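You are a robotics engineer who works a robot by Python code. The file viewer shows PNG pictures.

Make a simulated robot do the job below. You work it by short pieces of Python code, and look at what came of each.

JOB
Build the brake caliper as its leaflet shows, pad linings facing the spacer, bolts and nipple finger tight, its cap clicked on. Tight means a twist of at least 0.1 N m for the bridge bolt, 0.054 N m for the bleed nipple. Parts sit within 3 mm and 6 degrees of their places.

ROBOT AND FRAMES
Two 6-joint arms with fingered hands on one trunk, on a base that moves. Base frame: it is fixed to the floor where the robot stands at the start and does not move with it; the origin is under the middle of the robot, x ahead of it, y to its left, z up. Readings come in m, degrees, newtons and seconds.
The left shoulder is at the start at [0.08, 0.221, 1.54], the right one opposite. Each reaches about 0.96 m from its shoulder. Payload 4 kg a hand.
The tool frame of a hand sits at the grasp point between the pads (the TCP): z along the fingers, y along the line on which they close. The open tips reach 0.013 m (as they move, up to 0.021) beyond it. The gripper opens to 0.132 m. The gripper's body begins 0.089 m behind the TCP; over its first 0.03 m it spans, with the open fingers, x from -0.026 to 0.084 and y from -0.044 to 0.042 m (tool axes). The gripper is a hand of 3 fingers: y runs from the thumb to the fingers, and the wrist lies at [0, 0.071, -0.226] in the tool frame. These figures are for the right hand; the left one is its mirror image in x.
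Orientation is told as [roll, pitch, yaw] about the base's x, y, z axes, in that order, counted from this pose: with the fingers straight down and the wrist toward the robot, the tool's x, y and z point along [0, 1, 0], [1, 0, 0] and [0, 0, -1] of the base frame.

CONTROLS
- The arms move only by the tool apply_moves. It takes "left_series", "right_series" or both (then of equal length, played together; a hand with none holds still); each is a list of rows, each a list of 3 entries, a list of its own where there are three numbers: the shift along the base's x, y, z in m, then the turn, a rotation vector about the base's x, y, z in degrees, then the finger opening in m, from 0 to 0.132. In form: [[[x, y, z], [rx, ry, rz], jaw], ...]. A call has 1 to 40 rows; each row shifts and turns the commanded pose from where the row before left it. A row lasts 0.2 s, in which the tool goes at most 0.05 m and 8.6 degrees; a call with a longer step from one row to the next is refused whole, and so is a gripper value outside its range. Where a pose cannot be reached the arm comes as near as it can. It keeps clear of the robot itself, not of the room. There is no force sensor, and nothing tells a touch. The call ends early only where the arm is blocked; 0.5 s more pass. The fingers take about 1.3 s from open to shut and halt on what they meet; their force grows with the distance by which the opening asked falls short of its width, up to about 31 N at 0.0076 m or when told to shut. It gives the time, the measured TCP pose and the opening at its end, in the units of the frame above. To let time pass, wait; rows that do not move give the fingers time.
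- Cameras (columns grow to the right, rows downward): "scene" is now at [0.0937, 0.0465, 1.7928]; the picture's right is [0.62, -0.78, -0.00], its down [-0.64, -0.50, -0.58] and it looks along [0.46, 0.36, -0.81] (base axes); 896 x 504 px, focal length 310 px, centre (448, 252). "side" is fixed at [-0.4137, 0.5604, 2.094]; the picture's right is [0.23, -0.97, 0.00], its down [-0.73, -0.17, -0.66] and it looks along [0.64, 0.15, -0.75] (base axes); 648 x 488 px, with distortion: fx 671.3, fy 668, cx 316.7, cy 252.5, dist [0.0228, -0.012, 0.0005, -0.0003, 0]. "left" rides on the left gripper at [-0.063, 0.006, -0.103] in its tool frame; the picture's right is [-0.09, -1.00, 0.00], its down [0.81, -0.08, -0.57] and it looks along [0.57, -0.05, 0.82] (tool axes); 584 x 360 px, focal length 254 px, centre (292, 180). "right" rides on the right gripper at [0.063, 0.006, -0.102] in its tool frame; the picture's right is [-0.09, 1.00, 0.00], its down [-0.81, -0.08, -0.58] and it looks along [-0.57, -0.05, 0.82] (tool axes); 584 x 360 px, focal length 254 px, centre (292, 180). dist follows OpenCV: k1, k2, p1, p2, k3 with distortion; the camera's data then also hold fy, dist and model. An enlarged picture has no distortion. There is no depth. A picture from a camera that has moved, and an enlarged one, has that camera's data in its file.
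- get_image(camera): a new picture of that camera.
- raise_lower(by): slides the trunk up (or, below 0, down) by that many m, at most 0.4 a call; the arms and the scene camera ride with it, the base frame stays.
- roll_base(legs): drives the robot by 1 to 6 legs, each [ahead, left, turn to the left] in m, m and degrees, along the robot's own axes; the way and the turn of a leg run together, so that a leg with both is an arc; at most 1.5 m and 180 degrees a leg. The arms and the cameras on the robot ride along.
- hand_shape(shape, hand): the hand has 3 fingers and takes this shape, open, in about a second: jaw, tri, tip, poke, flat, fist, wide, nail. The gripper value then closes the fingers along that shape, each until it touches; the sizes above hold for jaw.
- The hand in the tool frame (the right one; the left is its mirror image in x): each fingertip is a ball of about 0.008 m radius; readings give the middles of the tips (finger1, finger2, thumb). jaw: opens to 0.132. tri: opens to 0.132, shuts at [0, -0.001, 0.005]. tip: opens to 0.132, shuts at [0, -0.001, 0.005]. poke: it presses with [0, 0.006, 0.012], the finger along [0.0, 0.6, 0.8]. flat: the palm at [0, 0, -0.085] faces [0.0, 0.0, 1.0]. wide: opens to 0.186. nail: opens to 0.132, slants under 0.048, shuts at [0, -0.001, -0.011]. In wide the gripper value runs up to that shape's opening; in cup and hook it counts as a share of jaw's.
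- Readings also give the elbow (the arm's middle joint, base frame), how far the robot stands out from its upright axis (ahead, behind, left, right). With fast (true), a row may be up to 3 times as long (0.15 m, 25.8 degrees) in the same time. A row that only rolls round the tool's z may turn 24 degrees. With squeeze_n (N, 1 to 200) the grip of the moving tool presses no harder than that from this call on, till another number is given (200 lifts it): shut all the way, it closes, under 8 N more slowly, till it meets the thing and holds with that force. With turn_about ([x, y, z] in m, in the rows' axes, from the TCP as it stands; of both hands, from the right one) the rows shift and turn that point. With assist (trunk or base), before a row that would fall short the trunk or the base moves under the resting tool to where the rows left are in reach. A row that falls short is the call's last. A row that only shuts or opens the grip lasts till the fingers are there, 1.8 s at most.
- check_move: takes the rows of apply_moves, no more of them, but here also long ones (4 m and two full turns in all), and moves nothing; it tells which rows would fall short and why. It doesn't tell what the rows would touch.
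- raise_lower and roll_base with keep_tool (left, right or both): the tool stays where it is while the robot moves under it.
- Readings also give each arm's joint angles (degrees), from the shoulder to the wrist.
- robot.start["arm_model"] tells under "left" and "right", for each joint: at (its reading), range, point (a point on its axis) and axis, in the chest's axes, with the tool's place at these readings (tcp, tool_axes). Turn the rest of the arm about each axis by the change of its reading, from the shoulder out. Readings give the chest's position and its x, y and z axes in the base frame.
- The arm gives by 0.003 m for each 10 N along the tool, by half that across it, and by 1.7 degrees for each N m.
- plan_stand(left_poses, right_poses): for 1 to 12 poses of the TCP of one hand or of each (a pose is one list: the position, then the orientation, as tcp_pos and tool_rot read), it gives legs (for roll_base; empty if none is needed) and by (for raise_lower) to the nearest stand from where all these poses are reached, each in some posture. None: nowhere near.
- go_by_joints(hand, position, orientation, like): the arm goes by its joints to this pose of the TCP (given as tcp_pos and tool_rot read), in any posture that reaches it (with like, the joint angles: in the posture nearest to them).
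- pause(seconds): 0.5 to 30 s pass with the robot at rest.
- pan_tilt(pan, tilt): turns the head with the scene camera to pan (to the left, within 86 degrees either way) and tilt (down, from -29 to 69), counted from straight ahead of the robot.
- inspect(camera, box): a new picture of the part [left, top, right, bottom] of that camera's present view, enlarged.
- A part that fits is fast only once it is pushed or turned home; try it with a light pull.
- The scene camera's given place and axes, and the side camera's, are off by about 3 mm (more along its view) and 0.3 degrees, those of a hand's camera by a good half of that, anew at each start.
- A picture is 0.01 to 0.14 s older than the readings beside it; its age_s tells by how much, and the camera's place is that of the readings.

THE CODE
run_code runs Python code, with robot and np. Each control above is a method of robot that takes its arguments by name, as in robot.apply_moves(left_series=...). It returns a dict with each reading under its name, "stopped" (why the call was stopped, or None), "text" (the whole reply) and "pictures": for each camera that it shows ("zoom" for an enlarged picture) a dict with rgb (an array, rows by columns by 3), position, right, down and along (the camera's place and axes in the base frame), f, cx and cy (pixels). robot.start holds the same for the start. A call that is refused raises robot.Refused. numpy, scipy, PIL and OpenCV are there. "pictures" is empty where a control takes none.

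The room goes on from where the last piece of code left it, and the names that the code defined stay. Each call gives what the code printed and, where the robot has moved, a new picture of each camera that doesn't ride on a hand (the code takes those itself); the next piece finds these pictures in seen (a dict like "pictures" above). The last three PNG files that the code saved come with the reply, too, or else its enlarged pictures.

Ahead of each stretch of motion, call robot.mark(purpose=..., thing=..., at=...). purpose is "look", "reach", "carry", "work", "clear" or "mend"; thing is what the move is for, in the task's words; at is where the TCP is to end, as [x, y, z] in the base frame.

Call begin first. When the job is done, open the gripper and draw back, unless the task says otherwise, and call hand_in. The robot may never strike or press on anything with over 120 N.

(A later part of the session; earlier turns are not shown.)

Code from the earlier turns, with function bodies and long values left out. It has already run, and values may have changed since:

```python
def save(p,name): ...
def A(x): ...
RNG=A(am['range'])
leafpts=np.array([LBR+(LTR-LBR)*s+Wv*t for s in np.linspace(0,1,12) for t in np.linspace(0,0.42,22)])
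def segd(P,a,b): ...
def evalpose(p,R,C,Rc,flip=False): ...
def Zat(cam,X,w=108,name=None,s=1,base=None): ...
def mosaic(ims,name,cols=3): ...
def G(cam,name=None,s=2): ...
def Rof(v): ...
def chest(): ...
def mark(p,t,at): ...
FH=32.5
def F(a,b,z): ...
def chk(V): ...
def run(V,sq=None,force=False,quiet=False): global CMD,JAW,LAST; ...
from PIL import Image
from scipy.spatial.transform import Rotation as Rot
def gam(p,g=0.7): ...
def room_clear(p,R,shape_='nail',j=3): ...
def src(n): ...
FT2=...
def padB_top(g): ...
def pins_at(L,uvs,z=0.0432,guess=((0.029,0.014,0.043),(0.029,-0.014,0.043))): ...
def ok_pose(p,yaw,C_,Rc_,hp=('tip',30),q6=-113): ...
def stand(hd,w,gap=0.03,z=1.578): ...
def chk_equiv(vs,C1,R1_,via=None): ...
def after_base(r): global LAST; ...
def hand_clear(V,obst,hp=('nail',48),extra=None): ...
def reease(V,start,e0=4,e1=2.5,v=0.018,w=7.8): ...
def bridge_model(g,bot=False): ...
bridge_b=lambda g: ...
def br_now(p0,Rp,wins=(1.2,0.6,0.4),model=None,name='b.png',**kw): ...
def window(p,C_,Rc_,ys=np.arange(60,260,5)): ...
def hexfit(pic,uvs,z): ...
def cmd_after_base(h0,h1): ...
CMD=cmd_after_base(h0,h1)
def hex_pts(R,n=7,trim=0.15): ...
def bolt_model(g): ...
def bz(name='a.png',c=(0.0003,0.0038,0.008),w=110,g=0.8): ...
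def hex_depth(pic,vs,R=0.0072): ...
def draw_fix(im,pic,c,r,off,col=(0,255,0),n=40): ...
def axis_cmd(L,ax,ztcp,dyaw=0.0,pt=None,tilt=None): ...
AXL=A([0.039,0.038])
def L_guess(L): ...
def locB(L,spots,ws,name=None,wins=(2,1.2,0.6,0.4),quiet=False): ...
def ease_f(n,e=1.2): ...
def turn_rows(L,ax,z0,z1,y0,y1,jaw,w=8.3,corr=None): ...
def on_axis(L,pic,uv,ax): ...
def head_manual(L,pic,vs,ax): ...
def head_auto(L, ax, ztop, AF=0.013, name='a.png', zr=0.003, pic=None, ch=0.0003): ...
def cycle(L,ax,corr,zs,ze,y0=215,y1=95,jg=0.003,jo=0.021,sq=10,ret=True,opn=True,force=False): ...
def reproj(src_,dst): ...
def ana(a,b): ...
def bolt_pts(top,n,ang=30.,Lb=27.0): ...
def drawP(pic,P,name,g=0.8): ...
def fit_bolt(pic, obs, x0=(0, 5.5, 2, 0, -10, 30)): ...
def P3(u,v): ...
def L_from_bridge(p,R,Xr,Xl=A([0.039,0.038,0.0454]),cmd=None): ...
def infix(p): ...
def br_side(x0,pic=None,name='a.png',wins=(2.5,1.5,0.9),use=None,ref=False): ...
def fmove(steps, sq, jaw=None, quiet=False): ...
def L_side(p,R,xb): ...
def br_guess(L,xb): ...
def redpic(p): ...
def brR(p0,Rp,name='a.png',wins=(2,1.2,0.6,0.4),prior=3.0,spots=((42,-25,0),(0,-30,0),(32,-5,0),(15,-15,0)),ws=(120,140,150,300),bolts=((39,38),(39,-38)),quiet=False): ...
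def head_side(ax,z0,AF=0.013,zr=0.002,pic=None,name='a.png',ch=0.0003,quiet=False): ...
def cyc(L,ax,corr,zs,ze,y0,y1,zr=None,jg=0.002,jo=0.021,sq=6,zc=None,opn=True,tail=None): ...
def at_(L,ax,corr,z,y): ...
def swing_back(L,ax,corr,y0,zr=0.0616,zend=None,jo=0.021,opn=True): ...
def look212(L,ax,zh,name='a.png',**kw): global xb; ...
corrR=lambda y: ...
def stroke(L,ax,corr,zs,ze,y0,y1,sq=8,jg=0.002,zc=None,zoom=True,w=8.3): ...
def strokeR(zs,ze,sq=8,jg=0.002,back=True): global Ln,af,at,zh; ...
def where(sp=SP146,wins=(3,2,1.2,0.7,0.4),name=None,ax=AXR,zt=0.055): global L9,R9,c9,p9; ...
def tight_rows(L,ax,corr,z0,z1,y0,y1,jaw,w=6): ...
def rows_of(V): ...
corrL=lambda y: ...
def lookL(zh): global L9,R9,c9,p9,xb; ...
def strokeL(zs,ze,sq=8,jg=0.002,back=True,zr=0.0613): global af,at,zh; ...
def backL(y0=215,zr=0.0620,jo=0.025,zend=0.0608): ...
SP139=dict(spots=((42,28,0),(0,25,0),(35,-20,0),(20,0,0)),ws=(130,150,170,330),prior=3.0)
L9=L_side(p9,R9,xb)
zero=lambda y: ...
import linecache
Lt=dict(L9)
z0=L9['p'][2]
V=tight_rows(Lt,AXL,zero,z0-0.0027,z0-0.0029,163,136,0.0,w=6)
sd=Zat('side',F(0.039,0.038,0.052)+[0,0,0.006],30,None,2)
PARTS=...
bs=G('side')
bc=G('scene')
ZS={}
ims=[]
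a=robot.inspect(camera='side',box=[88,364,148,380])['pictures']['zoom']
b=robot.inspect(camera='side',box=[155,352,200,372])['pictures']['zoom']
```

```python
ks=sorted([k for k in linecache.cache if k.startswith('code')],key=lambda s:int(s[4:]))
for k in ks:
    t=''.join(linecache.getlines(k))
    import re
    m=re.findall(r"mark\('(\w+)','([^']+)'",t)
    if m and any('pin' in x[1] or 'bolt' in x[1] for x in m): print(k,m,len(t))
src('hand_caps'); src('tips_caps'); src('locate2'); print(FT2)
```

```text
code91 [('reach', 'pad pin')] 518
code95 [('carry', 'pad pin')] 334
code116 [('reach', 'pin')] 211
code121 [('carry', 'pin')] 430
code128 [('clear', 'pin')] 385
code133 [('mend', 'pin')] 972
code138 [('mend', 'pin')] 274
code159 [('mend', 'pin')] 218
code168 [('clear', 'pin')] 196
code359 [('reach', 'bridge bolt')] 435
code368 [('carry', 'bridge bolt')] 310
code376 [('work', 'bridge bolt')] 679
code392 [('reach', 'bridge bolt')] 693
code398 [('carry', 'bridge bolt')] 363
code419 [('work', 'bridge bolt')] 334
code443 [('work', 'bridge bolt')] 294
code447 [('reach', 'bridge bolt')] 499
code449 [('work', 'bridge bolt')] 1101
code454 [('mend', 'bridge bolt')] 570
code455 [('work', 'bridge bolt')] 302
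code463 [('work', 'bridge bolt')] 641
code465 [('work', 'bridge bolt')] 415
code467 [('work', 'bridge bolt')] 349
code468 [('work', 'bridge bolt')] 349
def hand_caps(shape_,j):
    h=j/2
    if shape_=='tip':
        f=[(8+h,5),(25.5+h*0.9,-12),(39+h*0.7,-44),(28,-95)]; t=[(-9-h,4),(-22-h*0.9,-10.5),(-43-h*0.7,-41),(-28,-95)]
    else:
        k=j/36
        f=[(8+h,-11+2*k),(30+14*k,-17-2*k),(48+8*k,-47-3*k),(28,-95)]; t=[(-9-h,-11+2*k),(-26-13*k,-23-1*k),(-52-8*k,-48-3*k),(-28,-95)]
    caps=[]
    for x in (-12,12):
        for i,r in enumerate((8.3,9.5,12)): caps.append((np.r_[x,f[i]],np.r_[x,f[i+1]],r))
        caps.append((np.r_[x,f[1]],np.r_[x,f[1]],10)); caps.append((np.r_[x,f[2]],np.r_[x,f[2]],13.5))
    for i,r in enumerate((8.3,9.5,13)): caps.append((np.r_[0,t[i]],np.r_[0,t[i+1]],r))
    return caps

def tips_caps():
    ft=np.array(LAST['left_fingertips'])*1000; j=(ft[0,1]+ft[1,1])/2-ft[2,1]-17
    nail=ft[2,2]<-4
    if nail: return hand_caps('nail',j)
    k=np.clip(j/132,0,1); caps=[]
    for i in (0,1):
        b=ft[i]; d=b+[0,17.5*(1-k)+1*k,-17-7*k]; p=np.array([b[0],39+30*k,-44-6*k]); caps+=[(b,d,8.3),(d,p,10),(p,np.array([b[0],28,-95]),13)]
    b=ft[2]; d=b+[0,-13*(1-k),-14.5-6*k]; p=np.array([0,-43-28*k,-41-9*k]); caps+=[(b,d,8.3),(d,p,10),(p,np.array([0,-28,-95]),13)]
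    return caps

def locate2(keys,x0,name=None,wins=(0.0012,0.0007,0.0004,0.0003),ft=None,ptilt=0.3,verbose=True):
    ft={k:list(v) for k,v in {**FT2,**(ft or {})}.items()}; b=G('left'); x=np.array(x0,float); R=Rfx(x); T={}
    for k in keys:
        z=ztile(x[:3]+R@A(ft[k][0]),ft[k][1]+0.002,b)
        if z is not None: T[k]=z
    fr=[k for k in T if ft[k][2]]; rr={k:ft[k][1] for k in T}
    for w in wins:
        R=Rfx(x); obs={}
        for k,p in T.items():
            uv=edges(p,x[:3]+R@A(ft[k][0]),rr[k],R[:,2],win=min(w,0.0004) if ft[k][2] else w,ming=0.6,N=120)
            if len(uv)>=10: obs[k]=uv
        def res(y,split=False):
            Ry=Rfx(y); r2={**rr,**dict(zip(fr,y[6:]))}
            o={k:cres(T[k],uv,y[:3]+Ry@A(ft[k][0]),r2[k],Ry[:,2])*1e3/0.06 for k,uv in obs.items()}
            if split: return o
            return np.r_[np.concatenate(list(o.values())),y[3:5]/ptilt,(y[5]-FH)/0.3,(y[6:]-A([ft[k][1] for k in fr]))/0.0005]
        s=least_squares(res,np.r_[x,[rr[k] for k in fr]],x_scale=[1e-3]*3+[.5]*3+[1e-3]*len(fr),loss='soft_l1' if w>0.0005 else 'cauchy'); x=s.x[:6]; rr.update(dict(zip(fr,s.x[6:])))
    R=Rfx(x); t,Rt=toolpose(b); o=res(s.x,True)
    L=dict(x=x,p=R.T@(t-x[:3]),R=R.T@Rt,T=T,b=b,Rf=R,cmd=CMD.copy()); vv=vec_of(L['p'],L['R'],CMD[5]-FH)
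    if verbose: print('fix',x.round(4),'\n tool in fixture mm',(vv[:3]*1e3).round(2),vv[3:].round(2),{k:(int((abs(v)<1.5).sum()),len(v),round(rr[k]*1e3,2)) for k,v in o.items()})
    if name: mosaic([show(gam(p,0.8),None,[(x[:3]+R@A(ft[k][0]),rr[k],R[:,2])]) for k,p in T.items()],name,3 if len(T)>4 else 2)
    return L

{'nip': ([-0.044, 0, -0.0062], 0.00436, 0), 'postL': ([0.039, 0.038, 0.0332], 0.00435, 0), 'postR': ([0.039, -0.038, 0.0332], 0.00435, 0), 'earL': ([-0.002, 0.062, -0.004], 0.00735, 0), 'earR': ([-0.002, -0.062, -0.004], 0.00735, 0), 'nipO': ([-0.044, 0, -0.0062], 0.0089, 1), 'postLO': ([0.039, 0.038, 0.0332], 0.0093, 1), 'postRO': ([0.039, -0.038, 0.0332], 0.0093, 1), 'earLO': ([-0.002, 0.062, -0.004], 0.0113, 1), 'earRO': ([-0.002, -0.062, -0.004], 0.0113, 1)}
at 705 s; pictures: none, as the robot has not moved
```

```python
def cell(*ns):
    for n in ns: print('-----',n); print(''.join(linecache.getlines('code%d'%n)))
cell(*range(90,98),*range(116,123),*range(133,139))
```

```text
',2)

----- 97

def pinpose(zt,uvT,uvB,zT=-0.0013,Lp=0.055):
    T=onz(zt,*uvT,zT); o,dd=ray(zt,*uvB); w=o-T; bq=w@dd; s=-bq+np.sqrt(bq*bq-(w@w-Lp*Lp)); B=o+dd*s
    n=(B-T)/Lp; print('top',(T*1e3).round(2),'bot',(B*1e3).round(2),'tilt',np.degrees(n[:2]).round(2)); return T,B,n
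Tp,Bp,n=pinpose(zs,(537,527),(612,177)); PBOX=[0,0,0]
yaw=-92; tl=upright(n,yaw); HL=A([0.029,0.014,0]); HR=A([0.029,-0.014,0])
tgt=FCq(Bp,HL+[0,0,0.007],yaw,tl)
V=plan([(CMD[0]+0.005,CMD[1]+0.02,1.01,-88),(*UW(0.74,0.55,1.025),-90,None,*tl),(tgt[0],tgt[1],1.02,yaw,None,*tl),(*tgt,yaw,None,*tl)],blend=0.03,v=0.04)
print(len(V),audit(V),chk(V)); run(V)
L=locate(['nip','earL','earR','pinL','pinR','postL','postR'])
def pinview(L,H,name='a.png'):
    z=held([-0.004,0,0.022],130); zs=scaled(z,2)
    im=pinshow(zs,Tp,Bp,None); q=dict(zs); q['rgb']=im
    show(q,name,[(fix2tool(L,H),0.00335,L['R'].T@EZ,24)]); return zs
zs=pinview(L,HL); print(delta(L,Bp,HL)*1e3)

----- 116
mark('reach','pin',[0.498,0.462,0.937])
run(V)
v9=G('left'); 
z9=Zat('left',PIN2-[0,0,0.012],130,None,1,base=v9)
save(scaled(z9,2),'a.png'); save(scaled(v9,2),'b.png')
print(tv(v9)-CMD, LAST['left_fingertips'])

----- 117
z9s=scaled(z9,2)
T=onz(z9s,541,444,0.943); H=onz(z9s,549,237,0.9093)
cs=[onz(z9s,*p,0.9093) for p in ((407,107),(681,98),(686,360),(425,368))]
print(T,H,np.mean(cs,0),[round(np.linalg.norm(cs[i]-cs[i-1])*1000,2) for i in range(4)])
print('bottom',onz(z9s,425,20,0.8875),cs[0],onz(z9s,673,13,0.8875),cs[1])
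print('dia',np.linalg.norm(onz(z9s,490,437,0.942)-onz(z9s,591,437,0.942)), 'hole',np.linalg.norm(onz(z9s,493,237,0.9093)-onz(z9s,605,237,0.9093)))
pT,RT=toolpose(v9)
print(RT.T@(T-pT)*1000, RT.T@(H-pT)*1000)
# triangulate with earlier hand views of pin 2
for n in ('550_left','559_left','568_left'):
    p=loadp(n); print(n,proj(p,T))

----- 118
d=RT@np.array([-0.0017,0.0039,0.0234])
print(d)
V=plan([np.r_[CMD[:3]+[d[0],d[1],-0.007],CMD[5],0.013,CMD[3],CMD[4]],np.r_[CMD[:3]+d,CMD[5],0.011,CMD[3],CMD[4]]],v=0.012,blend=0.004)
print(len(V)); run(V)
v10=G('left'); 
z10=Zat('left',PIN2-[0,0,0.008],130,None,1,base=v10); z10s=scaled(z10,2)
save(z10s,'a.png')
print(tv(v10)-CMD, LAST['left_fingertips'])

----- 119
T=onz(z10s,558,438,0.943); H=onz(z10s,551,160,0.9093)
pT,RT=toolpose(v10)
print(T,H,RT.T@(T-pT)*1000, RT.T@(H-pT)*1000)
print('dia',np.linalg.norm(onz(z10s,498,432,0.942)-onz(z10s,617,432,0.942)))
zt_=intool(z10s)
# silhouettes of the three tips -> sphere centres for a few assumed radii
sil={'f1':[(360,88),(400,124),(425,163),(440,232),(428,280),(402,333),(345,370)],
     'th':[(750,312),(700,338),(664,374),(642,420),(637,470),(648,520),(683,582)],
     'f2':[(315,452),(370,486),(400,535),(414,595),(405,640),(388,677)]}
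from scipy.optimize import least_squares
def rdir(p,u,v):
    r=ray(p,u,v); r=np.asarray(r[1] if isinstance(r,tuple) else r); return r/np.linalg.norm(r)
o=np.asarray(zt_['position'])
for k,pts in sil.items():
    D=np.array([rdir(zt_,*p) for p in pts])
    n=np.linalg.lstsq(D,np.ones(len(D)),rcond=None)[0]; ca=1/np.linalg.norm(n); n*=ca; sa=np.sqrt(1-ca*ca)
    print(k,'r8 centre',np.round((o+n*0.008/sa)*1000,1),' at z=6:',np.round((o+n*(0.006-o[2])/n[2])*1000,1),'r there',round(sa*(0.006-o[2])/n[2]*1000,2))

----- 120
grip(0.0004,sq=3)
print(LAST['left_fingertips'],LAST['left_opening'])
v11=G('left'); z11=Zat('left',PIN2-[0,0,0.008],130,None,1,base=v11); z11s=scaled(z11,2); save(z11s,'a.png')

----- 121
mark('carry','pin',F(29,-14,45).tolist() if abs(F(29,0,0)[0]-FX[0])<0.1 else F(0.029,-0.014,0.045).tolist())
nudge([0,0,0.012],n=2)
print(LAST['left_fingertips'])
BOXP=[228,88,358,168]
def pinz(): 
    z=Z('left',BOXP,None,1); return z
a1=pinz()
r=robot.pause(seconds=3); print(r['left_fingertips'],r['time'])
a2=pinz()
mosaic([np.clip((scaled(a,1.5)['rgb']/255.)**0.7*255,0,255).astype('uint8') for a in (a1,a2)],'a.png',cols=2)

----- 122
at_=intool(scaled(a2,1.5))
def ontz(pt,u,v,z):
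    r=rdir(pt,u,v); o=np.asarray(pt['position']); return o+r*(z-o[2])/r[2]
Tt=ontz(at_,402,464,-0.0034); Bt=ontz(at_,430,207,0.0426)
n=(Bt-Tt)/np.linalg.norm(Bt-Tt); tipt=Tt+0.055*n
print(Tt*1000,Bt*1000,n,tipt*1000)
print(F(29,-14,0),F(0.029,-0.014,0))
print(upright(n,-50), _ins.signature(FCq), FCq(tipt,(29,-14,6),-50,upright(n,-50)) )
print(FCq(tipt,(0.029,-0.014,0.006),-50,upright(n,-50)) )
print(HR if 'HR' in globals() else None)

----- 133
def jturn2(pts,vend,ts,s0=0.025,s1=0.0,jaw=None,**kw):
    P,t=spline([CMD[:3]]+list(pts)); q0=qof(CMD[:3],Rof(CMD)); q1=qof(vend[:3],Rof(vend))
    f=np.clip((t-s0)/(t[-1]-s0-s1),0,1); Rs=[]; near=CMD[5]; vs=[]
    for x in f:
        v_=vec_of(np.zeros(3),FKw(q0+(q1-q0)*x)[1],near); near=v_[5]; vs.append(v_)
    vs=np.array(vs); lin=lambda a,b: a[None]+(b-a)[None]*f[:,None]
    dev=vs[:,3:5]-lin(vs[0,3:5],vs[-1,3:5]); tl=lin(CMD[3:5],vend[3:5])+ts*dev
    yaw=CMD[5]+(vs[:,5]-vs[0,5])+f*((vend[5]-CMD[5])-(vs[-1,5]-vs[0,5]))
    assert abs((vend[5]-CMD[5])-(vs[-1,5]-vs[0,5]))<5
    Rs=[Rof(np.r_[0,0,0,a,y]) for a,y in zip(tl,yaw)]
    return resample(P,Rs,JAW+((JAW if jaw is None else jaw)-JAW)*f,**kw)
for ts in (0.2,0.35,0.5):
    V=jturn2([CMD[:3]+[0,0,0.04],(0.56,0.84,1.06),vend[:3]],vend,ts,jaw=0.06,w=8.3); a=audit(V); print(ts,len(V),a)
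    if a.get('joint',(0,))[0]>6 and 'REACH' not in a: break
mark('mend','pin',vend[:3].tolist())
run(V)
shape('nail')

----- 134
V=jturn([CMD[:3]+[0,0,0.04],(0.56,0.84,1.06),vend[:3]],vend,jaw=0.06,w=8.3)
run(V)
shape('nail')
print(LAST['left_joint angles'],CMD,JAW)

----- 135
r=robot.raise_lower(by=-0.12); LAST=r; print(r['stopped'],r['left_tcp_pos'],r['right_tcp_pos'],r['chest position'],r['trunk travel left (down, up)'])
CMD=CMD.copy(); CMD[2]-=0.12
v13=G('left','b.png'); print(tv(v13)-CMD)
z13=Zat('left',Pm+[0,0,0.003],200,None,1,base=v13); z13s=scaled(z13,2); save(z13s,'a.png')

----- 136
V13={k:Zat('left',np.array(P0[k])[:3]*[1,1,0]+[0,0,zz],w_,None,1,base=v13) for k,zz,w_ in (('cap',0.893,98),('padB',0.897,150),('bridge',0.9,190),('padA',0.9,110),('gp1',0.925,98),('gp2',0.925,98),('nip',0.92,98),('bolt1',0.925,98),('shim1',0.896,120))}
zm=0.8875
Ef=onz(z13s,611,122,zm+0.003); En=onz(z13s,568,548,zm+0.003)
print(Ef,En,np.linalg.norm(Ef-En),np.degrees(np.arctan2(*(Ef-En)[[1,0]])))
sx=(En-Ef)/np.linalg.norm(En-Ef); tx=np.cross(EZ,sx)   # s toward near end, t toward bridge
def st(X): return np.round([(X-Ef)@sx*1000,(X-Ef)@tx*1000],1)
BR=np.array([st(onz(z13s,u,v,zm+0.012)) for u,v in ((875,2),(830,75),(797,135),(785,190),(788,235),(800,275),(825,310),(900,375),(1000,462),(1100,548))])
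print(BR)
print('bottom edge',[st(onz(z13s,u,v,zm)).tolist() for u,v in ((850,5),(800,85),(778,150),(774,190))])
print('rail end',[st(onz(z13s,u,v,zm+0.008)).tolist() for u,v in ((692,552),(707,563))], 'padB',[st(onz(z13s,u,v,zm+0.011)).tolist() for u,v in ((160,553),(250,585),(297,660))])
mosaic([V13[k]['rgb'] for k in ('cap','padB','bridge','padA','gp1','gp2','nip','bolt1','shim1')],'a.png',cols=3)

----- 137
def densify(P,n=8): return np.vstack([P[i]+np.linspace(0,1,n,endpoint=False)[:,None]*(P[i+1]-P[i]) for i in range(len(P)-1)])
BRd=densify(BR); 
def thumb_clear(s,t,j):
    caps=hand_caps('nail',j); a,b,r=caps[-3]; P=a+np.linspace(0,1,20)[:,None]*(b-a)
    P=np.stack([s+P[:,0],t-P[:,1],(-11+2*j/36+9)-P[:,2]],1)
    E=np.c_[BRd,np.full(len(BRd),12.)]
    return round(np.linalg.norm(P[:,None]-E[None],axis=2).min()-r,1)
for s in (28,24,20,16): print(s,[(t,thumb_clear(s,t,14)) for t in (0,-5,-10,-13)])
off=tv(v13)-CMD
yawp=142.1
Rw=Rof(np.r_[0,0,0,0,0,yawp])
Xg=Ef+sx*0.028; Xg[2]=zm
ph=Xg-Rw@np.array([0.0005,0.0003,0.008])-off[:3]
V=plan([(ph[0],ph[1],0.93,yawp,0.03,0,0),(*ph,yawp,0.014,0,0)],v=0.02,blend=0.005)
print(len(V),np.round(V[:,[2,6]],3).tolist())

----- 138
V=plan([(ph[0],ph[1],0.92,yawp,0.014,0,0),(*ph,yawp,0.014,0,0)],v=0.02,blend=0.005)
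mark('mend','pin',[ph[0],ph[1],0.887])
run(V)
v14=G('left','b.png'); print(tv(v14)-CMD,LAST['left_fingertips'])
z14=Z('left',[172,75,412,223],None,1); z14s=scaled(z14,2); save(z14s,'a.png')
at 705 s; pictures: none, as the robot has not moved
```

```python
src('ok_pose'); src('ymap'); print(RNG)
TG={k:np.r_[v,0.925] for k,v in PARTS.items()}; TG['nip'][2]=0.908; TG['cap'][2]=0.900
TG.update(earL=F(-0.002,0.062,0.010),earR=F(-0.002,-0.062,0.010),boss=F(-0.044,0,0.006))
def ranges(p,C_,Rc_,hs=(0,0.045)):
    ys=np.arange(-180,181,5)+90; ok=[all(ok_pose(p+[0,0,h],y,C_,Rc_)[0] for h in hs) for y in ys]; out=[];s=None
    for y,o in zip(ys,ok):
        if o and s is None: s=y
        if not o and s is not None: out.append((int(s),int(y-5))); s=None
    if s is not None: out.append((int(s),int(ys[-1])))
    return out
C_,Rc_=chest()
for k,p in TG.items(): print(k,p.round(3),ranges(p,C_,Rc_))
```

```text
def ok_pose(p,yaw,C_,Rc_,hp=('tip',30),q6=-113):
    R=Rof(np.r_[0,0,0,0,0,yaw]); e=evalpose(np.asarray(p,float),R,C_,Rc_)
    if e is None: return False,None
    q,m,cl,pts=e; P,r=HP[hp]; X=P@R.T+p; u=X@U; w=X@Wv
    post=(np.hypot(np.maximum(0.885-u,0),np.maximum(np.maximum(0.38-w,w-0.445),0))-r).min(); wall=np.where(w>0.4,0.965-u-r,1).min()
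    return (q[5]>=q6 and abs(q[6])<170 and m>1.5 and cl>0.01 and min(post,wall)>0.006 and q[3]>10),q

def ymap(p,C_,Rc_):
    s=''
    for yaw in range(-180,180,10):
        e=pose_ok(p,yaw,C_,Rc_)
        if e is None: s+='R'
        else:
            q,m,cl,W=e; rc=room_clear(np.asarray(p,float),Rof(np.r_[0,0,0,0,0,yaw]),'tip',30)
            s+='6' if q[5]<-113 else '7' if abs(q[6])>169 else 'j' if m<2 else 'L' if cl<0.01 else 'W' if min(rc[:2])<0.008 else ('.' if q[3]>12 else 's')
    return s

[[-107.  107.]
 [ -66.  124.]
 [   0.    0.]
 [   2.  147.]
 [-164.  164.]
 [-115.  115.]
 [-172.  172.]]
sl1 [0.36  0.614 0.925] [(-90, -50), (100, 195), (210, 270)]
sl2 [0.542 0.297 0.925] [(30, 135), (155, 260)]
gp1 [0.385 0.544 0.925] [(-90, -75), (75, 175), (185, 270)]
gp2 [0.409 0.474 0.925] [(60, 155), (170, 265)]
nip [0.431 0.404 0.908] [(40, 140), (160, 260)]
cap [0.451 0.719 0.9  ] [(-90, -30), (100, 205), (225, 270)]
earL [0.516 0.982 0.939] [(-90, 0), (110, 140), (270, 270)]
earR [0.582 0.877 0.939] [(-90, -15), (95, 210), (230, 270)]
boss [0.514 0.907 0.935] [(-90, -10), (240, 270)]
at 705 s; pictures: none, as the robot has not moved
```

```python
def ym2(p,C_,Rc_,ys=range(-90,270,10),tl=(0,0)):
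    s=''
    for yaw in ys:
        R=Rof(np.r_[0,0,0,tl,yaw]); e=evalpose(np.asarray(p,float),R,C_,Rc_)
        if e is None: s+='R'; continue
        q,m,cl,pts=e; el=Rc_.T@(pts[3]-C_); cam=p+R@A([-0.072,0.006,-0.112]); cc=np.linalg.norm(leafpts-cam,axis=1).min()-0.025
        rc=room_clear(np.asarray(p,float),R,'tip',30)
        s+='6' if q[5]<-113.5 else '7' if abs(q[6])>170 else '5' if abs(q[4])>162 else 'j' if m<1.5 else 'E' if (el[0]<-0.03 and el[1]<0.2) else 'L' if min(cl,cc)<0.012 else 'W' if min(rc[:2])<0.004 else ('.' if q[3]>11 else 's')
    return s
hdr=''.join(f'{y:<9d}' for y in range(-90,270,90))
def table(C_,Rc_,keys=None):
    print('      '+hdr)
    for k,p in TG.items():
        if keys is None or k in keys: print(f'{k:5s} '+ym2(p,C_,Rc_))
table(*chest())
print(leafpts.min(0),leafpts.max(0),leafpts.shape)
for hd,w,gap,z in ((-33,0.373,0.11,1.578),(-10,0.40,0.11,1.578),(19,0.40,0.08,1.578),(-33,0.30,0.03,1.578),(0,0.30,0.03,1.578)):
    print(hd,w,gap,z); table(*stand(hd,w,gap,z))
```

```text
-90      0        90       180      
sl1   EEEE..666666666666...........EEEEEEE
sl2   .6666666666............77...........
gp1   EEE.66666666666........EEEE7EEEEEEEE
gp2   ..666666666666.....EEEEEE7EE........
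nip   .66666666666........EE..7...........
cap   ........6666666666............77....
earL  L.........RRRRRRRRRR...LLLLLLLLL77LL
earR  ..........WWW..................7....
boss  ............66666..LLLLLLLLLLLLL7...
[0.1155 0.7961 0.895 ] [0.393  1.2446 1.1488] (264, 3)
-33 0.373 0.11 1.578
      -90      0        90       180      
sl1   ......666666666666...........7......
sl2   ....66666...............7...........
gp1   ....666666666666...........E7EEEE...
gp2   ...666666666666...........7EE.......
nip   ..66666666666............7..........
cap   .........66666666.............7.....
earL  ...RRRRRRRRRRRRRRRRRRRRRR.LLLLLL7LLL
earR  ....RRRRRRRRRRRRRRRRRR.........7....
boss  ........RRRRRRRRRRRRR.LLLLLLLLL77L..
-10 0.4 0.11 1.578
      -90      0        90       180      
sl1   ....666666666666...........7........
sl2   RRRRRRRRRRRRRRRR........7........RRR
gp1   ...66666666666............7.........
gp2   ..66666666666............7..........
nip   ....666666..............7...........
cap   ........666666...............7......
earL  L..RRRRRRRRRRRRRRRRRRRRR.LLLLLL7LLLL
earR  ..RRRRRRRRRRRRRRRRRRRRR..LLLL.7.....
boss  ......RRRRRRRRRRRRRR.LLLLLLLLL7LLLL.
19 0.4 0.08 1.578
      -90      0        90       180      
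sl1   ...66666666666............7.........
sl2   RRRRRRRRRRRRRRRRRRRRRR..7..RRRRRRRRR
gp1   ...6666666666............7..........
gp2   ...66666666.............77..........
nip   ........................7...........
cap   .....................L......7.......
earL  ..RRRRRRRRRRRRRRRRRRRRR.LLLLLL7LLLLL
earR  RRRRRRRRRRRRRRRRRRRRRRR..LLLL7......
boss  .....RRRRRRRRRRRRRRR.LLLLLLLLL7LLLLL
-33 0.3 0.03 1.578
      -90      0        90       180      
sl1   ........666666666666................
sl2   .66666666666............7...........
gp1   EEEE..666666666666...........EEEEEEE
gp2   EEE.66666666666........EEEE7EEEEEEEE
nip   ..66666666666......EEEEEE7EE........
cap   ..........666666666.............7...
earL  ......RRRRRRRRRRRRRRRRRRR.LLLLLLL7L.
earR  .........RRRRRRRRRR.............7...
boss  ............RRRRRR...LLLLLLLLLLL77..
0 0.3 0.03 1.578
      -90      0        90       180      
sl1   .....666666666666......EEEEEEEE.....
sl2   ........................7...........
gp1   ...666666666666......EEE...7........
gp2   ..666666666666...........7..........
nip   ..6666666666............7...........
cap   ........666666666.............7.....
earL  L.....RRRRRRRRRRRRRRRRR.LLLLLLLL7LLL
earR  ......RRRRRRRRRRRRRR....LLL...77....
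boss  ...........RRRRR....LLLLLLLLLLL7LL..
at 705 s; pictures: none, as the robot has not moved
```

```python
def leafcl(p,yaw,C_,Rc_,tl=(0,0)):
    R=Rof(np.r_[0,0,0,tl,yaw]); e=evalpose(np.asarray(p,float),R,C_,Rc_)
    if e is None: return None
    q,m,cl,pts=e
    return [round(x,3) for x in (segd(leafpts,pts[1],pts[3])-0.06,segd(leafpts,pts[3],pts[5])-0.055,segd(leafpts,pts[5],p+R@A([0,0,-0.1]))-0.06,np.linalg.norm(leafpts-(p+R@A([-0.072,0.006,-0.112])),axis=1).min()-0.025)],q.round(0)
C_,Rc_=chest()
for y in (140,160,180,200,210,220,240,260): print('earL',y,leafcl(TG['earL'],y,C_,Rc_))
for y in (100,120,140,180,210,240): print('boss',y,leafcl(TG['boss'],y,C_,Rc_))
print('                 '+hdr)
for hd in (-60,-45,-33,-15,0,19):
    for w in (0.37,0.45,0.53,0.61):
        C1,R1_=stand(hd,w)
        print(f'{hd:4d} {w:.2f} earL   ',ym2(TG['earL'],C1,R1_),' boss',ym2(TG['boss'],C1,R1_),' earR',ym2(TG['earR'],C1,R1_))
```

```text
earL 140 ([np.float64(0.128), np.float64(0.011), np.float64(0.064), np.float64(0.214)], array([ 94.,  31.,   0.,  45.,  39., -87.,  73.]))
earL 160 ([np.float64(0.14), np.float64(-0.004), np.float64(0.046), np.float64(0.198)], array([ 94.,  26.,   0.,  55.,  41., -77.,  90.]))
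earL 180 ([np.float64(0.155), np.float64(-0.013), np.float64(0.034), np.float64(0.177)], array([ 94.,  21.,   0.,  62.,  38., -66., 109.]))
earL 200 ([np.float64(0.17), np.float64(-0.018), np.float64(0.03), np.float64(0.156)], array([ 92.,  17.,   0.,  67.,  29., -55., 131.]))
earL 210 ([np.float64(0.175), np.float64(-0.019), np.float64(0.032), np.float64(0.146)], array([ 90.,  16.,   0.,  69.,  22., -51., 144.]))
earL 220 ([np.float64(0.179), np.float64(-0.019), np.float64(0.035), np.float64(0.135)], array([ 89.,  15.,   0.,  70.,  14., -48., 158.]))
earL 240 ([np.float64(0.182), np.float64(-0.011), np.float64(0.047), np.float64(0.118)], array([  86.,   15.,    0.,   71.,   -6.,  -46., -171.]))
earL 260 ([np.float64(0.177), np.float64(0.003), np.float64(0.066), np.float64(0.106)], array([  83.,   16.,    0.,   69.,  -24.,  -52., -141.]))
boss 100 ([np.float64(0.137), np.float64(0.006), np.float64(0.083), np.float64(0.205)], array([  88.,   26.,    0.,   53.,   28., -108.,   47.]))
boss 120 ([np.float64(0.15), np.float64(-0.008), np.float64(0.06), np.float64(0.202)], array([  90.,   22.,    0.,   59.,   36., -100.,   64.]))
boss 140 ([np.float64(0.169), np.float64(-0.018), np.float64(0.037), np.float64(0.192)], array([ 90.,  18.,   0.,  66.,  40., -90.,  80.]))
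boss 180 ([np.float64(0.207), np.float64(-0.03), np.float64(0.007), np.float64(0.157)], array([ 89.,   9.,   0.,  77.,  35., -66., 115.]))
boss 210 ([np.float64(0.228), np.float64(-0.017), np.float64(0.005), np.float64(0.125)], array([ 85.,   6.,   0.,  82.,  18., -51., 151.]))
boss 240 ([np.float64(0.232), np.float64(0.013), np.float64(0.026), np.float64(0.098)], array([  80.,    5.,    0.,   83.,  -11.,  -49., -163.]))
                 -90      0        90       180      
 -60 0.37 earL    jjjjjjjRRRRRRRRRRRRRRRRRRjjjjjjjj77j  boss jjjjjjjjjjjjjjjjjjjjjjjjjjjjjjjjj7jj  earR jjjjjjjjjjjjjRRRRjjjjjjjjjjjjjjj77jj
 -60 0.45 earL    jjjjjjjjjjjjjRRRRRjjjjjjjjjjjjjjj7jj  boss jjjjjjjjjjj66666666jjjjjjjjjjjjj77jj  earR ..........W6666666jjjjjjjjjjjjjj7...
 -60 0.53 earL    jj......jjj6666666jjjjjjjjjjjjjj7jjj  boss .........6666666666jjjjjjjjjjjjj7L..  earR .........666666666..jjjjjjL....7....
 -60 0.61 earL    LLLLLLLLL6666666666jjjjjjjjjjjj77LLL  boss ........66666666666LjjjjjjLLLL77LLLL  earR .......6666666666LLLLLLLLLLLLL7.....
 -45 0.37 earL    .........RRRRRRRRRRRRRjjjjjjjjjjj7L.  boss ...................jjjjjjjjjjjLL77..  earR ..........WWW...................7...
 -45 0.45 earL    LL....................LjjjLLLLLL7LLL  boss ..........666666666LLLLLLLLLLLLL7L..  earR ..........6666666......LLLL....7....
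 -45 0.53 earL    LLLLLLL...66666666.LLLLLLLLLLLL77LLL  boss ........6666666666LLLLLLLLLLLLL7LLL.  earR ........666666666..LLLLLLLLLLL7.....
 -45 0.61 earL    LLLLLLLL6666666666LLLLLLLLLLLL77LLLL  boss LLLLLLL66666666666LLLLLLLLLLLL7LLLLL  earR .......666666666LLLLLLLLLLLLL7LLL...
 -33 0.37 earL    L.........RRRRRRRRRR....LLLLLLLL77LL  boss ............66666..LLLLLLLLLLLLL7...  earR ..........WWW..................7....
 -33 0.45 earL    LLLL.................LLLLLLLLLLL7LLL  boss .........666666666LLLLLLLLLLLLL7LLL.  earR ..........666666.....LLLLLLLL.7.....
 -33 0.53 earL    LLLLLLLL.66666666.LLLLLLLLLLLLL7LLLL  boss LLL..LLL6666666666LLLLLLLLLLLL7LLLLL  earR ........66666666..LLLLLLLLLLL7L.....
 -33 0.61 earL    LLLLLLLL666666666LLLLLLLLLLLLL7LLLLL  boss LLLLLL66666666666LLLLLLLLLLLL7LLLLLL  earR .......66666666..LLLLLLLLLLL77LLLLL.
 -15 0.37 earL    LL.......RRRRRRRRRR....LLLLLLLLL7LLL  boss ...........66666..LLLLLLLLLLLLL7LL..  earR ..........WRRRR.......LLLLLL..7.....
 -15 0.45 earL    LLLLL...............LLLLLLLLLLL7LLLL  boss L........66666666LLLLLLLLLLLLL7LLLLL  earR ..........WWW.......LLLLLLLLL77.....
 -15 0.53 earL    LLLLLL...666666...LLLLLLLLLLLL7LLLLL  boss LLLLLLL666666666LLLLLLLLLLLLL7LLLLLL  earR ..........WWW......LLLLLLLLL77LLL...
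 -15 0.61 earL    LLLLLL..6666666..LLLLLLLLLLLL7LLLLLL  boss LLLLLL666666666LLLLLLLLLLLLL7LLLLLLL  earR ..........WWW......LLLLLLLLL7LLLLLLL
   0 0.37 earL    LLL.....RRRRRRRRRRR...LLLLLLLLL7LLLL  boss ..................LLLLLLLLLLLL77LLLL  earR .......RRRRRRRRRR.....LLLLLLLL7.....
   0 0.45 earL    LLLL.......RRR......LLLLLLLLLL7LLLLL  boss LLLL.....666666.LLLLLLLLLLLLL77LLLLL  earR .......RRRRRRRR......LLLLLLLL7LL....
   0 0.53 earL    LLLLL..............LLLLLLLLLL77LLLLL  boss LLLLLLL.666666.LLLLLLLLLLLLLL7LLLLLL  earR ......RRRRRRRRR......LLLLLLL7LLLLL..
   0 0.61 earL    LLLL..............LLLLLLLLLL77LLLLLL  boss LLLLLL..6666...LLLLLLLLLLLLL7LLLLLLL  earR ....RRRRRRRRRRRR.....LLLLLL7LLLLLLL.
  19 0.37 earL    LL....RRRRRRRRRRRRRR...LLLLLLLL7LLLL  boss L.........RRRRR....LLLLLLLLLLL7LLLLL  earR ....RRRRRRRRRRRRRRR....LLLLLL77.....
  19 0.45 earL    LLL....RRRRRRRRRRR...LLLLLLLLL7LLLLL  boss LLLL..............LLLLLLLLLLL7LLLLLL  earR ....RRRRRRRRRRRRRR....LLLLLLL7LL....
  19 0.53 earL    LLL....RRRRRRRRR....LLLLLLLLL7LLLLLL  boss LLLL.............LLLLLLLLLLL7LLLLLLL  earR ..RRRRRRRRRRRRRRRR....LLLLLL7LLLL...
  19 0.61 earL    LL....RRRRRRRRR.....LLLLLLLL7LLLLLLL  boss LLL....RRRRRR.....LLLLLLLLL77LLLLLLL  earR RRRRRRRRRRRRRRRRRRR....LLLL7LLLLL...
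at 705 s; pictures: none, as the robot has not moved
```

```python
from scipy.spatial import ConvexHull
def hull_planes(circs):
    P=np.vstack([A(c[:2])+c[2]*np.c_[np.cos(t),np.sin(t)] for c in circs for t in [np.linspace(0,2*np.pi,48,endpoint=False)]])
    return ConvexHull(P).equations
SOL={'bridge':(hull_planes([(1.88,24.15,18.8),(1.88,-24.15,18.8),(39,38,10),(39,-38,10)]),33,45.2),
     'stack':(hull_planes([(0,25,17),(0,-25,17),(29,14,7.5),(29,-14,7.5)]),5,33),
     'tab':(hull_planes([(-24.1,0,8.9),(-10,0,8.9)]),17,22),
     'body':(hull_planes([(0,21,23),(0,-21,23),(39,38,10),(39,-38,10)]),-26,2),
     'postL':(hull_planes([(39,38,9.6)]),-26,55),'postR':(hull_planes([(39,-38,9.6)]),-26,55),
     'earL':(hull_planes([(-2,62,12)]),-26,-4),'earR':(hull_planes([(-2,-62,12)]),-26,-4),
     'boss':(hull_planes([(-44,0,9.5)]),-26,-6.2)}
def sdf(X,keys=None):
    out={}
    for k,(E,z0,z1) in SOL.items():
        if keys is not None and k not in keys: continue
        d2=(X[:,:2]@E[:,:2].T+E[:,2]).max(1); dz=np.maximum(z0-X[:,2],X[:,2]-z1)
        out[k]=np.where((d2>0)|(dz>0),np.hypot(np.maximum(d2,0),np.maximum(dz,0)),np.maximum(d2,dz))
    return out
def hcaps(j):
    h=j/2; k=np.clip(j/132,0,1); caps=[]
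    for x in (-12.3,12.3):
        b=A([x,8+h+1.3,5]); d=b+[0,17.5*(1-k)+1*k,-17-7*k]; p=A([x,39+30*k,-44-6*k]); caps+=[('f%d'%(1 if x<0 else 2),b,d,9.3),('d',d,d,11),('m',d,p,10),('p',p,p,14),('u',p,A([x,28,-95]),13)]
    b=A([0,-9-h+1.3,4]); d=b+[0,-13*(1-k),-14.5-6*k]; p=A([0,-43-28*k,-41-9*k]); caps+=[('t',b,d,9.5),('td',d,d,11),('tm',d,p,11),('tp',p,p,14),('tu',p,A([0,-28,-95]),13)]
    return caps
def hclear(o,Rf,j,keys=None,caps=None):
    best=(99,)
    for nm,a,b,r_ in (hcaps(j) if caps is None else caps):
        X=(a+np.linspace(0,1,8)[:,None]*(b-a))@Rf.T+o
        for k,d in sdf(X,keys).items():
            if d.min()-r_<best[0]: best=(round(float(d.min()-r_),1),nm,k)
    return best
def Rpsi(psi,tl=(0,0)): return Rof(np.r_[0,0,0,tl,psi])
UP=['bridge','stack','tab','body','postL','postR']
for nm,c,zb,j,yc in (('earL',(-2,62),4,12,2.5),('earR',(-2,-62),4,12,2.5)):
    print(nm,[(y,hclear(np.r_[c,zb]-Rpsi(y-FH)@A([0,yc,5]),Rpsi(y-FH),j,UP)[0],hclear(np.r_[c,zb]-Rpsi(y-FH)@A([0,yc,5]),Rpsi(y-FH),j+10,UP)[0]) for y in range(-90,270,10)])
for zb in (3,6):
    print('boss',zb,[(y,)+hclear(np.r_[-44,0,zb]-Rpsi(y-FH)@A([0,4.5,5]),Rpsi(y-FH),3,UP) for y in range(-90,270,10)])
```

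```text
earL [(-90, -18.6, -18.4), (-80, -22.0, -21.8), (-70, -20.7, -21.8), (-60, -16.6, -19.4), (-50, -15.5, -17.5), (-40, -20.2, -21.8), (-30, -22.2, -21.8), (-20, -19.2, -20.1), (-10, -15.5, -15.0), (0, -15.3, -14.8), (10, -15.3, -15.0), (20, -15.5, -15.0), (30, -13.3, -13.7), (40, -6.7, -6.3), (50, -0.5, 0.5), (60, 2.2, 4.0), (70, 2.4, 1.8), (80, -1.5, -1.7), (90, -6.4, -6.3), (100, -12.0, -11.9), (110, -16.9, -17.9), (120, -19.6, -21.9), (130, -19.6, -22.3), (140, -17.6, -19.1), (150, -15.6, -16.2), (160, -15.6, -16.2), (170, -15.6, -16.2), (180, -18.2, -18.8), (190, -17.0, -16.4), (200, -8.8, -8.2), (210, -0.6, 0.0), (220, -1.9, 0.0), (230, -4.4, -3.5), (240, -6.2, -6.5), (250, -8.1, -8.0), (260, -13.5, -12.3)]
earR [(-90, -15.6, -16.2), (-80, -15.6, -17.1), (-70, -19.6, -20.4), (-60, -19.6, -22.9), (-50, -19.2, -19.9), (-40, -14.9, -14.9), (-30, -9.1, -9.1), (-20, -3.9, -3.6), (-10, 1.0, 0.0), (0, 3.6, 3.6), (10, 0.8, 2.2), (20, -3.1, -2.5), (30, -10.1, -10.0), (40, -15.5, -15.0), (50, -15.5, -15.0), (60, -15.3, -14.8), (70, -15.3, -15.0), (80, -16.9, -17.5), (90, -21.1, -21.8), (100, -21.8, -21.8), (110, -18.0, -20.5), (120, -15.3, -16.8), (130, -18.6, -21.8), (140, -22.0, -22.0), (150, -20.7, -21.4), (160, -16.1, -15.4), (170, -10.8, -10.0), (180, -6.8, -7.2), (190, -5.4, -5.1), (200, -3.2, -1.8), (210, -0.5, 1.9), (220, -4.7, -4.1), (230, -12.9, -12.4), (240, -18.2, -18.2), (250, -17.6, -16.9), (260, -15.6, -16.2)]
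boss 3 [(-90, -5.8, 'tp', 'bridge'), (-80, 1.9, 'tp', 'bridge'), (-70, 1.1, 'f2', 'body'), (-60, -0.3, 'f2', 'body'), (-50, -1.6, 'f2', 'tab'), (-40, -5.2, 'p', 'bridge'), (-30, -8.5, 'm', 'bridge'), (-20, -12.1, 'm', 'bridge'), (-10, -13.5, 'm', 'bridge'), (0, -15.0, 'm', 'bridge'), (10, -15.4, 'm', 'bridge'), (20, -15.0, 'm', 'bridge'), (30, -13.6, 'm', 'bridge'), (40, -14.4, 'm', 'bridge'), (50, -15.4, 'm', 'bridge'), (60, -15.3, 'm', 'bridge'), (70, -14.3, 'm', 'bridge'), (80, -12.4, 'm', 'bridge'), (90, -10.4, 'm', 'bridge'), (100, -6.6, 'p', 'bridge'), (110, -3.0, 'p', 'bridge'), (120, -0.8, 'f1', 'body'), (130, 0.4, 'f1', 'body'), (140, 1.9, 'f1', 'body'), (150, -2.1, 'tp', 'bridge'), (160, -9.0, 'tp', 'bridge'), (170, -14.2, 'tm', 'bridge'), (180, -15.7, 'tm', 'bridge'), (190, -15.7, 'tm', 'bridge'), (200, -15.8, 'tm', 'stack'), (210, -16.6, 'tm', 'stack'), (220, -16.3, 'tm', 'stack'), (230, -15.7, 'tm', 'bridge'), (240, -15.7, 'tm', 'bridge'), (250, -15.7, 'tm', 'bridge'), (260, -11.4, 'tm', 'bridge')]
boss 6 [(-90, -4.0, 'tp', 'bridge'), (-80, 2.8, 'f2', 'tab'), (-70, 0.9, 'f2', 'tab'), (-60, -1.2, 'f2', 'tab'), (-50, -3.6, 'f2', 'tab'), (-40, -5.9, 'f2', 'tab'), (-30, -8.3, 'm', 'bridge'), (-20, -11.0, 'm', 'bridge'), (-10, -13.5, 'm', 'bridge'), (0, -13.8, 'm', 'bridge'), (10, -13.9, 'm', 'bridge'), (20, -13.8, 'm', 'bridge'), (30, -13.6, 'm', 'bridge'), (40, -13.8, 'm', 'bridge'), (50, -13.8, 'm', 'bridge'), (60, -13.8, 'm', 'bridge'), (70, -13.8, 'm', 'bridge'), (80, -12.4, 'm', 'bridge'), (90, -9.5, 'm', 'bridge'), (100, -7.3, 'f1', 'tab'), (110, -4.7, 'f1', 'tab'), (120, -2.3, 'f1', 'tab'), (130, -0.2, 'f1', 'tab'), (140, 1.9, 'f1', 'tab'), (150, -0.7, 'tp', 'bridge'), (160, -7.5, 'tm', 'bridge'), (170, -12.7, 'tm', 'bridge'), (180, -16.7, 'tm', 'bridge'),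 (190, -17.1, 'tm', 'bridge'), (200, -17.1, 'tm', 'bridge'), (210, -17.1, 'tm', 'bridge'), (220, -17.1, 'tm', 'bridge'), (230, -17.1, 'tm', 'bridge'), (240, -17.1, 'tm', 'bridge'), (250, -14.7, 'tm', 'bridge'), (260, -11.0, 'tm', 'bridge')]
at 705 s; pictures: none, as the robot has not moved
```

```python
def Ry_(d): return Rot.from_rotvec([0,np.radians(d),0]).as_matrix()
def Rx_(d): return Rot.from_rotvec([np.radians(d),0,0]).as_matrix()
def Rlean(yaw,ln,lx=0): return Rof(np.r_[0,0,0,0,0,yaw])@Ry_(-ln)@Rx_(lx)   # ln>0: hand's top leans toward tool +x
print((Rlean(0,10)@[0,0,-1]).round(2), (Rlean(0,0)@[1,0,0]).round(2))
for nm,c,ys,sg in (('earL',(-2,62),range(30,100,5),1),('earR',(-2,-62),range(-35,35,5),-1)):
    for ln in (0,5,10,15):
        print(nm,ln,[(y,min(hclear(np.r_[c,4]-Rlean(y-FH,sg*ln)@A([0,2.5,5]),Rlean(y-FH,sg*ln),j,UP)[0] for j in (12,22))) for y in ys])
for zb in (3,8,13):
  for ln in (0,-5,-10):
    print('boss',zb,ln,[(y,hclear(np.r_[-44,0,zb]-Rlean(y-FH,ln)@A([0,4.5,5]),Rlean(y-FH,ln),3,['bridge','stack','tab'])[0]) for y in range(-110,-35,5)])
```

```text
[0.   0.17 0.98] [0. 1. 0.]
earL 0 [(30, -13.7), (35, -10.1), (40, -6.7), (45, -3.1), (50, -0.5), (55, 0.8), (60, 2.2), (65, 3.6), (70, 1.8), (75, 0.0), (80, -1.7), (85, -3.9), (90, -6.4), (95, -9.1)]
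earL 5 [(30, -9.3), (35, -5.7), (40, -2.4), (45, -1.3), (50, -0.2), (55, 1.1), (60, 2.5), (65, 3.6), (70, 1.9), (75, 0.1), (80, -1.6), (85, -3.2), (90, -4.9), (95, -7.7)]
earL 10 [(30, -4.8), (35, -2.9), (40, -1.8), (45, -0.8), (50, 0.4), (55, 1.6), (60, 2.9), (65, 3.7), (70, 1.9), (75, 0.2), (80, -1.5), (85, -3.2), (90, -4.6), (95, -6.2)]
earL 15 [(30, -2.9), (35, -2.0), (40, -1.0), (45, -0.0), (50, 1.1), (55, 2.2), (60, 3.5), (65, 3.8), (70, 2.0), (75, 0.2), (80, -1.5), (85, -3.1), (90, -4.6), (95, -5.7)]
earR 0 [(-35, -12.0), (-30, -9.1), (-25, -6.4), (-20, -3.9), (-15, -1.7), (-10, 0.0), (-5, 1.8), (0, 3.6), (5, 2.2), (10, 0.8), (15, -0.5), (20, -3.1), (25, -6.7), (30, -10.1)]
earR 5 [(-35, -10.5), (-30, -7.7), (-25, -4.9), (-20, -3.2), (-15, -1.6), (-10, 0.1), (-5, 1.9), (0, 3.6), (5, 2.5), (10, 1.1), (15, -0.2), (20, -1.3), (25, -2.4), (30, -5.7)]
earR 10 [(-35, -9.0), (-30, -6.2), (-25, -4.6), (-20, -3.2), (-15, -1.5), (-10, 0.2), (-5, 1.9), (0, 3.7), (5, 2.9), (10, 1.6), (15, 0.4), (20, -0.8), (25, -1.8), (30, -2.9)]
earR 15 [(-35, -7.6), (-30, -5.7), (-25, -4.6), (-20, -3.1), (-15, -1.5), (-10, 0.2), (-5, 2.0), (0, 3.8), (5, 3.5), (10, 2.2), (15, 1.1), (20, -0.0), (25, -1.0), (30, -2.0)]
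boss 3 0 [(-110, -15.7), (-105, -14.2), (-100, -11.4), (-95, -9.0), (-90, -5.8), (-85, -2.1), (-80, 1.9), (-75, 3.9), (-70, 2.9), (-65, 1.9), (-60, 0.7), (-55, -0.4), (-50, -1.6), (-45, -3.0), (-40, -5.2)]
boss 3 -5 [(-110, -14.7), (-105, -11.5), (-100, -9.3), (-95, -6.0), (-90, -2.2), (-85, 1.7), (-80, 4.3), (-75, 3.3), (-70, 2.3), (-65, 1.4), (-60, 0.3), (-55, -0.9), (-50, -1.9), (-45, -3.1), (-40, -4.4)]
boss 3 -10 [(-110, -12.0), (-105, -9.8), (-100, -6.5), (-95, -2.5), (-90, 1.4), (-85, 4.5), (-80, 3.6), (-75, 2.8), (-70, 1.8), (-65, 0.8), (-60, -0.1), (-55, -1.1), (-50, -2.3), (-45, -3.3), (-40, -4.4)]
boss 8 0 [(-110, -14.7), (-105, -12.4), (-100, -10.7), (-95, -7.5), (-90, -3.9), (-85, -0.2), (-80, 1.5), (-75, 0.5), (-70, -0.4), (-65, -1.4), (-60, -2.6), (-55, -3.6), (-50, -4.6), (-45, -6.0), (-40, -7.2)]
boss 8 -5 [(-110, -12.8), (-105, -10.9), (-100, -7.9), (-95, -4.3), (-90, -0.6), (-85, 1.6), (-80, 0.8), (-75, -0.1), (-70, -1.1), (-65, -2.0), (-60, -2.9), (-55, -4.1), (-50, -5.2), (-45, -6.0), (-40, -7.5)]
boss 8 -10 [(-110, -11.3), (-105, -8.4), (-100, -4.8), (-95, -1.1), (-90, 1.2), (-85, 0.9), (-80, 0.1), (-75, -0.7), (-70, -1.6), (-65, -2.6), (-60, -3.5), (-55, -4.3), (-50, -5.5), (-45, -6.6), (-40, -7.2)]
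boss 13 0 [(-110, -12.3), (-105, -10.3), (-100, -9.3), (-95, -6.5), (-90, -3.3), (-85, -0.8), (-80, -1.8), (-75, -2.8), (-70, -3.7), (-65, -4.5), (-60, -5.6), (-55, -6.7), (-50, -7.6), (-45, -8.3), (-40, -9.7)]
boss 13 -5 [(-110, -10.7), (-105, -9.8), (-100, -7.0), (-95, -3.8), (-90, -0.7), (-85, -1.2), (-80, -2.3), (-75, -3.4), (-70, -4.4), (-65, -5.3), (-60, -6.0), (-55, -7.0), (-50, -8.2), (-45, -8.8), (-40, -9.3)]
boss 13 -10 [(-110, -10.5), (-105, -7.7), (-100, -4.4), (-95, -1.7), (-90, -0.6), (-85, -1.5), (-80, -2.7), (-75, -3.8), (-70, -4.9), (-65, -5.9), (-60, -6.8), (-55, -7.3), (-50, -8.1), (-45, -9.3), (-40, -9.8)]
at 705 s; pictures: none, as the robot has not moved
```

```python
for nm,c,y in (('earL',(-2,62),65),('earR',(-2,-62),0)):
    print(nm,[(k,min(hclear(np.r_[c,4]-Rlean(y-FH,0)@A([0,2.5,5]),Rlean(y-FH,0),j,[k]) for j in (12,22))) for k in SOL if hclear(np.r_[c,4]-Rlean(y-FH,0)@A([0,2.5,5]),Rlean(y-FH,0),12,[k])[0]<12])
for zb in (10,14,18,22,26): print('cap',zb,[(y,)+hclear(np.r_[-44,0,zb]-Rlean(y-FH,0)@A([0,4.3,5]),Rlean(y-FH,0),4,['bridge','stack','tab'])[:2] for y in range(-105,-75,5)])
def marg(p,yaw,C_,Rc_):
    R=Rof(np.r_[0,0,0,0,0,yaw]); e=evalpose(np.asarray(p,float),R,C_,Rc_)
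    if e is None: return None
    q,m,cl,pts=e; cc=np.linalg.norm(leafpts-(p+R@A([-0.072,0.006,-0.112])),axis=1).min()-0.025
    return (int(m),int(q[3]),int(min(cl,cc)*1000),int(min(room_clear(np.asarray(p,float),R,'tip',30)[:2])*1000))
for hd in (-45,-33,-25,-15,-5,5):
    for w in (0.41,0.43,0.45,0.47,0.49):
        C1,R1_=stand(hd,w)
        print(hd,w,'earL',marg(TG['earL'],65,C1,R1_),'earR',marg(TG['earR'],0,C1,R1_),'boss',marg(TG['boss'],-90,C1,R1_),marg(TG['boss'],-60,C1,R1_))
```

```text
earL [('bridge', (8.5, 'tm', 'bridge')), ('stack', (5.8, 'tm', 'stack')), ('body', (3.6, 'f1', 'body')), ('postL', (10.2, 'd', 'postL')), ('earL', (0.4, 't', 'earL'))]
earR [('bridge', (8.5, 'tm', 'bridge')), ('stack', (5.8, 'tm', 'stack')), ('body', (3.6, 'f2', 'body')), ('postR', (10.2, 'd', 'postR')), ('earR', (0.4, 't', 'earR'))]
cap 10 [(-105, -12.5, 'tm'), (-100, -9.7, 'tm'), (-95, -6.8, 'tm'), (-90, -3.5, 'tm'), (-85, 0.0, 'tm'), (-80, 0.5, 'f2')]
cap 14 [(-105, -10.3, 'tm'), (-100, -8.6, 'tm'), (-95, -6.2, 'tm'), (-90, -3.1, 'tm'), (-85, -0.6, 'f2'), (-80, -1.8, 'f2')]
cap 18 [(-105, -9.3, 'tm'), (-100, -7.6, 'tm'), (-95, -5.1, 'tm'), (-90, -2.3, 'tm'), (-85, -1.2, 'f2'), (-80, -2.4, 'f2')]
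cap 22 [(-105, -7.8, 'tm'), (-100, -5.9, 'tm'), (-95, -3.7, 'tm'), (-90, -1.2, 'tm'), (-85, -1.2, 'f2'), (-80, -2.4, 'f2')]
cap 26 [(-105, -5.7, 'tm'), (-100, -3.9, 'tm'), (-95, -2.1, 'tm'), (-90, 0.0, 'tm'), (-85, -0.2, 'f2'), (-80, -1.3, 'f2')]
-45 0.41 earL None earR (5, 47, 107, 5) boss (16, 82, 42, 142) (18, 75, 58, 113)
-45 0.43 earL (6, 16, 86, 52) earR (3, 50, 99, 5) boss (18, 83, 39, 142) (21, 77, 53, 113)
-45 0.45 earL (4, 31, 62, 52) earR (2, 52, 91, 5) boss (21, 85, 35, 142) (23, 78, 48, 113)
-45 0.47 earL (1, 38, 49, 52) earR (1, 53, 83, 5) boss (24, 86, 31, 142) (26, 80, 43, 113)
-45 0.49 earL (0, 44, 40, 52) earR (0, 55, 75, 5) boss (27, 87, 27, 142) (28, 81, 37, 113)
-33 0.41 earL None earR (4, 44, 94, 5) boss (35, 81, 33, 142) (31, 74, 45, 113)
-33 0.43 earL (6, 28, 64, 52) earR (3, 46, 87, 5) boss (38, 83, 29, 142) (30, 76, 40, 113)
-33 0.45 earL (3, 36, 51, 52) earR (2, 47, 79, 5) boss (40, 84, 24, 142) (28, 77, 35, 113)
-33 0.47 earL (1, 41, 41, 52) earR (0, 49, 72, 5) boss (43, 85, 20, 142) (26, 78, 29, 113)
-33 0.49 earL (0, 46, 34, 52) earR (0, 49, 66, 5) boss (43, 85, 15, 142) (24, 78, 24, 113)
-25 0.41 earL (11, 18, 79, 52) earR (5, 39, 90, 5) boss (47, 80, 26, 142) (29, 73, 37, 113)
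-25 0.43 earL (6, 30, 59, 52) earR (4, 41, 83, 5) boss (46, 81, 22, 142) (27, 74, 32, 113)
-25 0.45 earL (3, 36, 48, 52) earR (2, 42, 77, 5) boss (44, 82, 17, 142) (26, 75, 26, 113)
-25 0.47 earL (2, 41, 40, 52) earR (1, 43, 71, 5) boss (42, 83, 13, 142) (24, 75, 21, 113)
-25 0.49 earL (1, 45, 33, 52) earR (1, 44, 65, 5) boss (40, 83, 8, 142) (22, 76, 15, 113)
-15 0.41 earL (13, 17, 78, 52) earR (7, 31, 93, 5) boss (45, 78, 18, 142) (27, 70, 28, 113)
-15 0.43 earL (7, 29, 59, 52) earR (6, 32, 87, 5) boss (43, 79, 14, 142) (25, 71, 23, 113)
-15 0.45 earL (5, 35, 49, 52) earR (5, 33, 82, 5) boss (41, 79, 10, 142) (23, 71, 18, 113)
-15 0.47 earL (4, 39, 41, 52) earR (5, 34, 78, 5) boss (40, 79, 5, 142) (22, 71, 13, 113)
-15 0.49 earL (3, 43, 35, 52) earR (4, 34, 75, 5) boss (38, 79, 1, 142) (20, 71, 8, 113)
-5 0.41 earL None earR None boss (43, 75, 12, 142) (25, 66, 22, 113)
-5 0.43 earL (11, 23, 65, 52) earR None boss (41, 75, 8, 142) (24, 67, 17, 113)
-5 0.45 earL (8, 30, 54, 52) earR None boss (40, 76, 4, 142) (22, 67, 12, 113)
-5 0.47 earL (6, 35, 46, 52) earR None boss (38, 75, 0, 142) (21, 67, 8, 113)
-5 0.49 earL (6, 38, 41, 52) earR None boss (36, 75, -3, 142) (19, 66, 4, 113)
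5 0.41 earL None earR None boss (41, 71, 7, 142) (24, 62, 18, 113)
5 0.43 earL None earR None boss (40, 72, 3, 142) (23, 62, 13, 113)
5 0.45 earL (13, 21, 67, 52) earR None boss (38, 71, 0, 142) (21, 62, 9, 113)
5 0.47 earL (11, 27, 57, 52) earR None boss (37, 71, -3, 142) (20, 62, 6, 113)
5 0.49 earL (9, 31, 50, 52) earR None boss (35, 71, -6, 142) (19, 61, 3, 113)
at 705 s; pictures: none, as the robot has not moved
```

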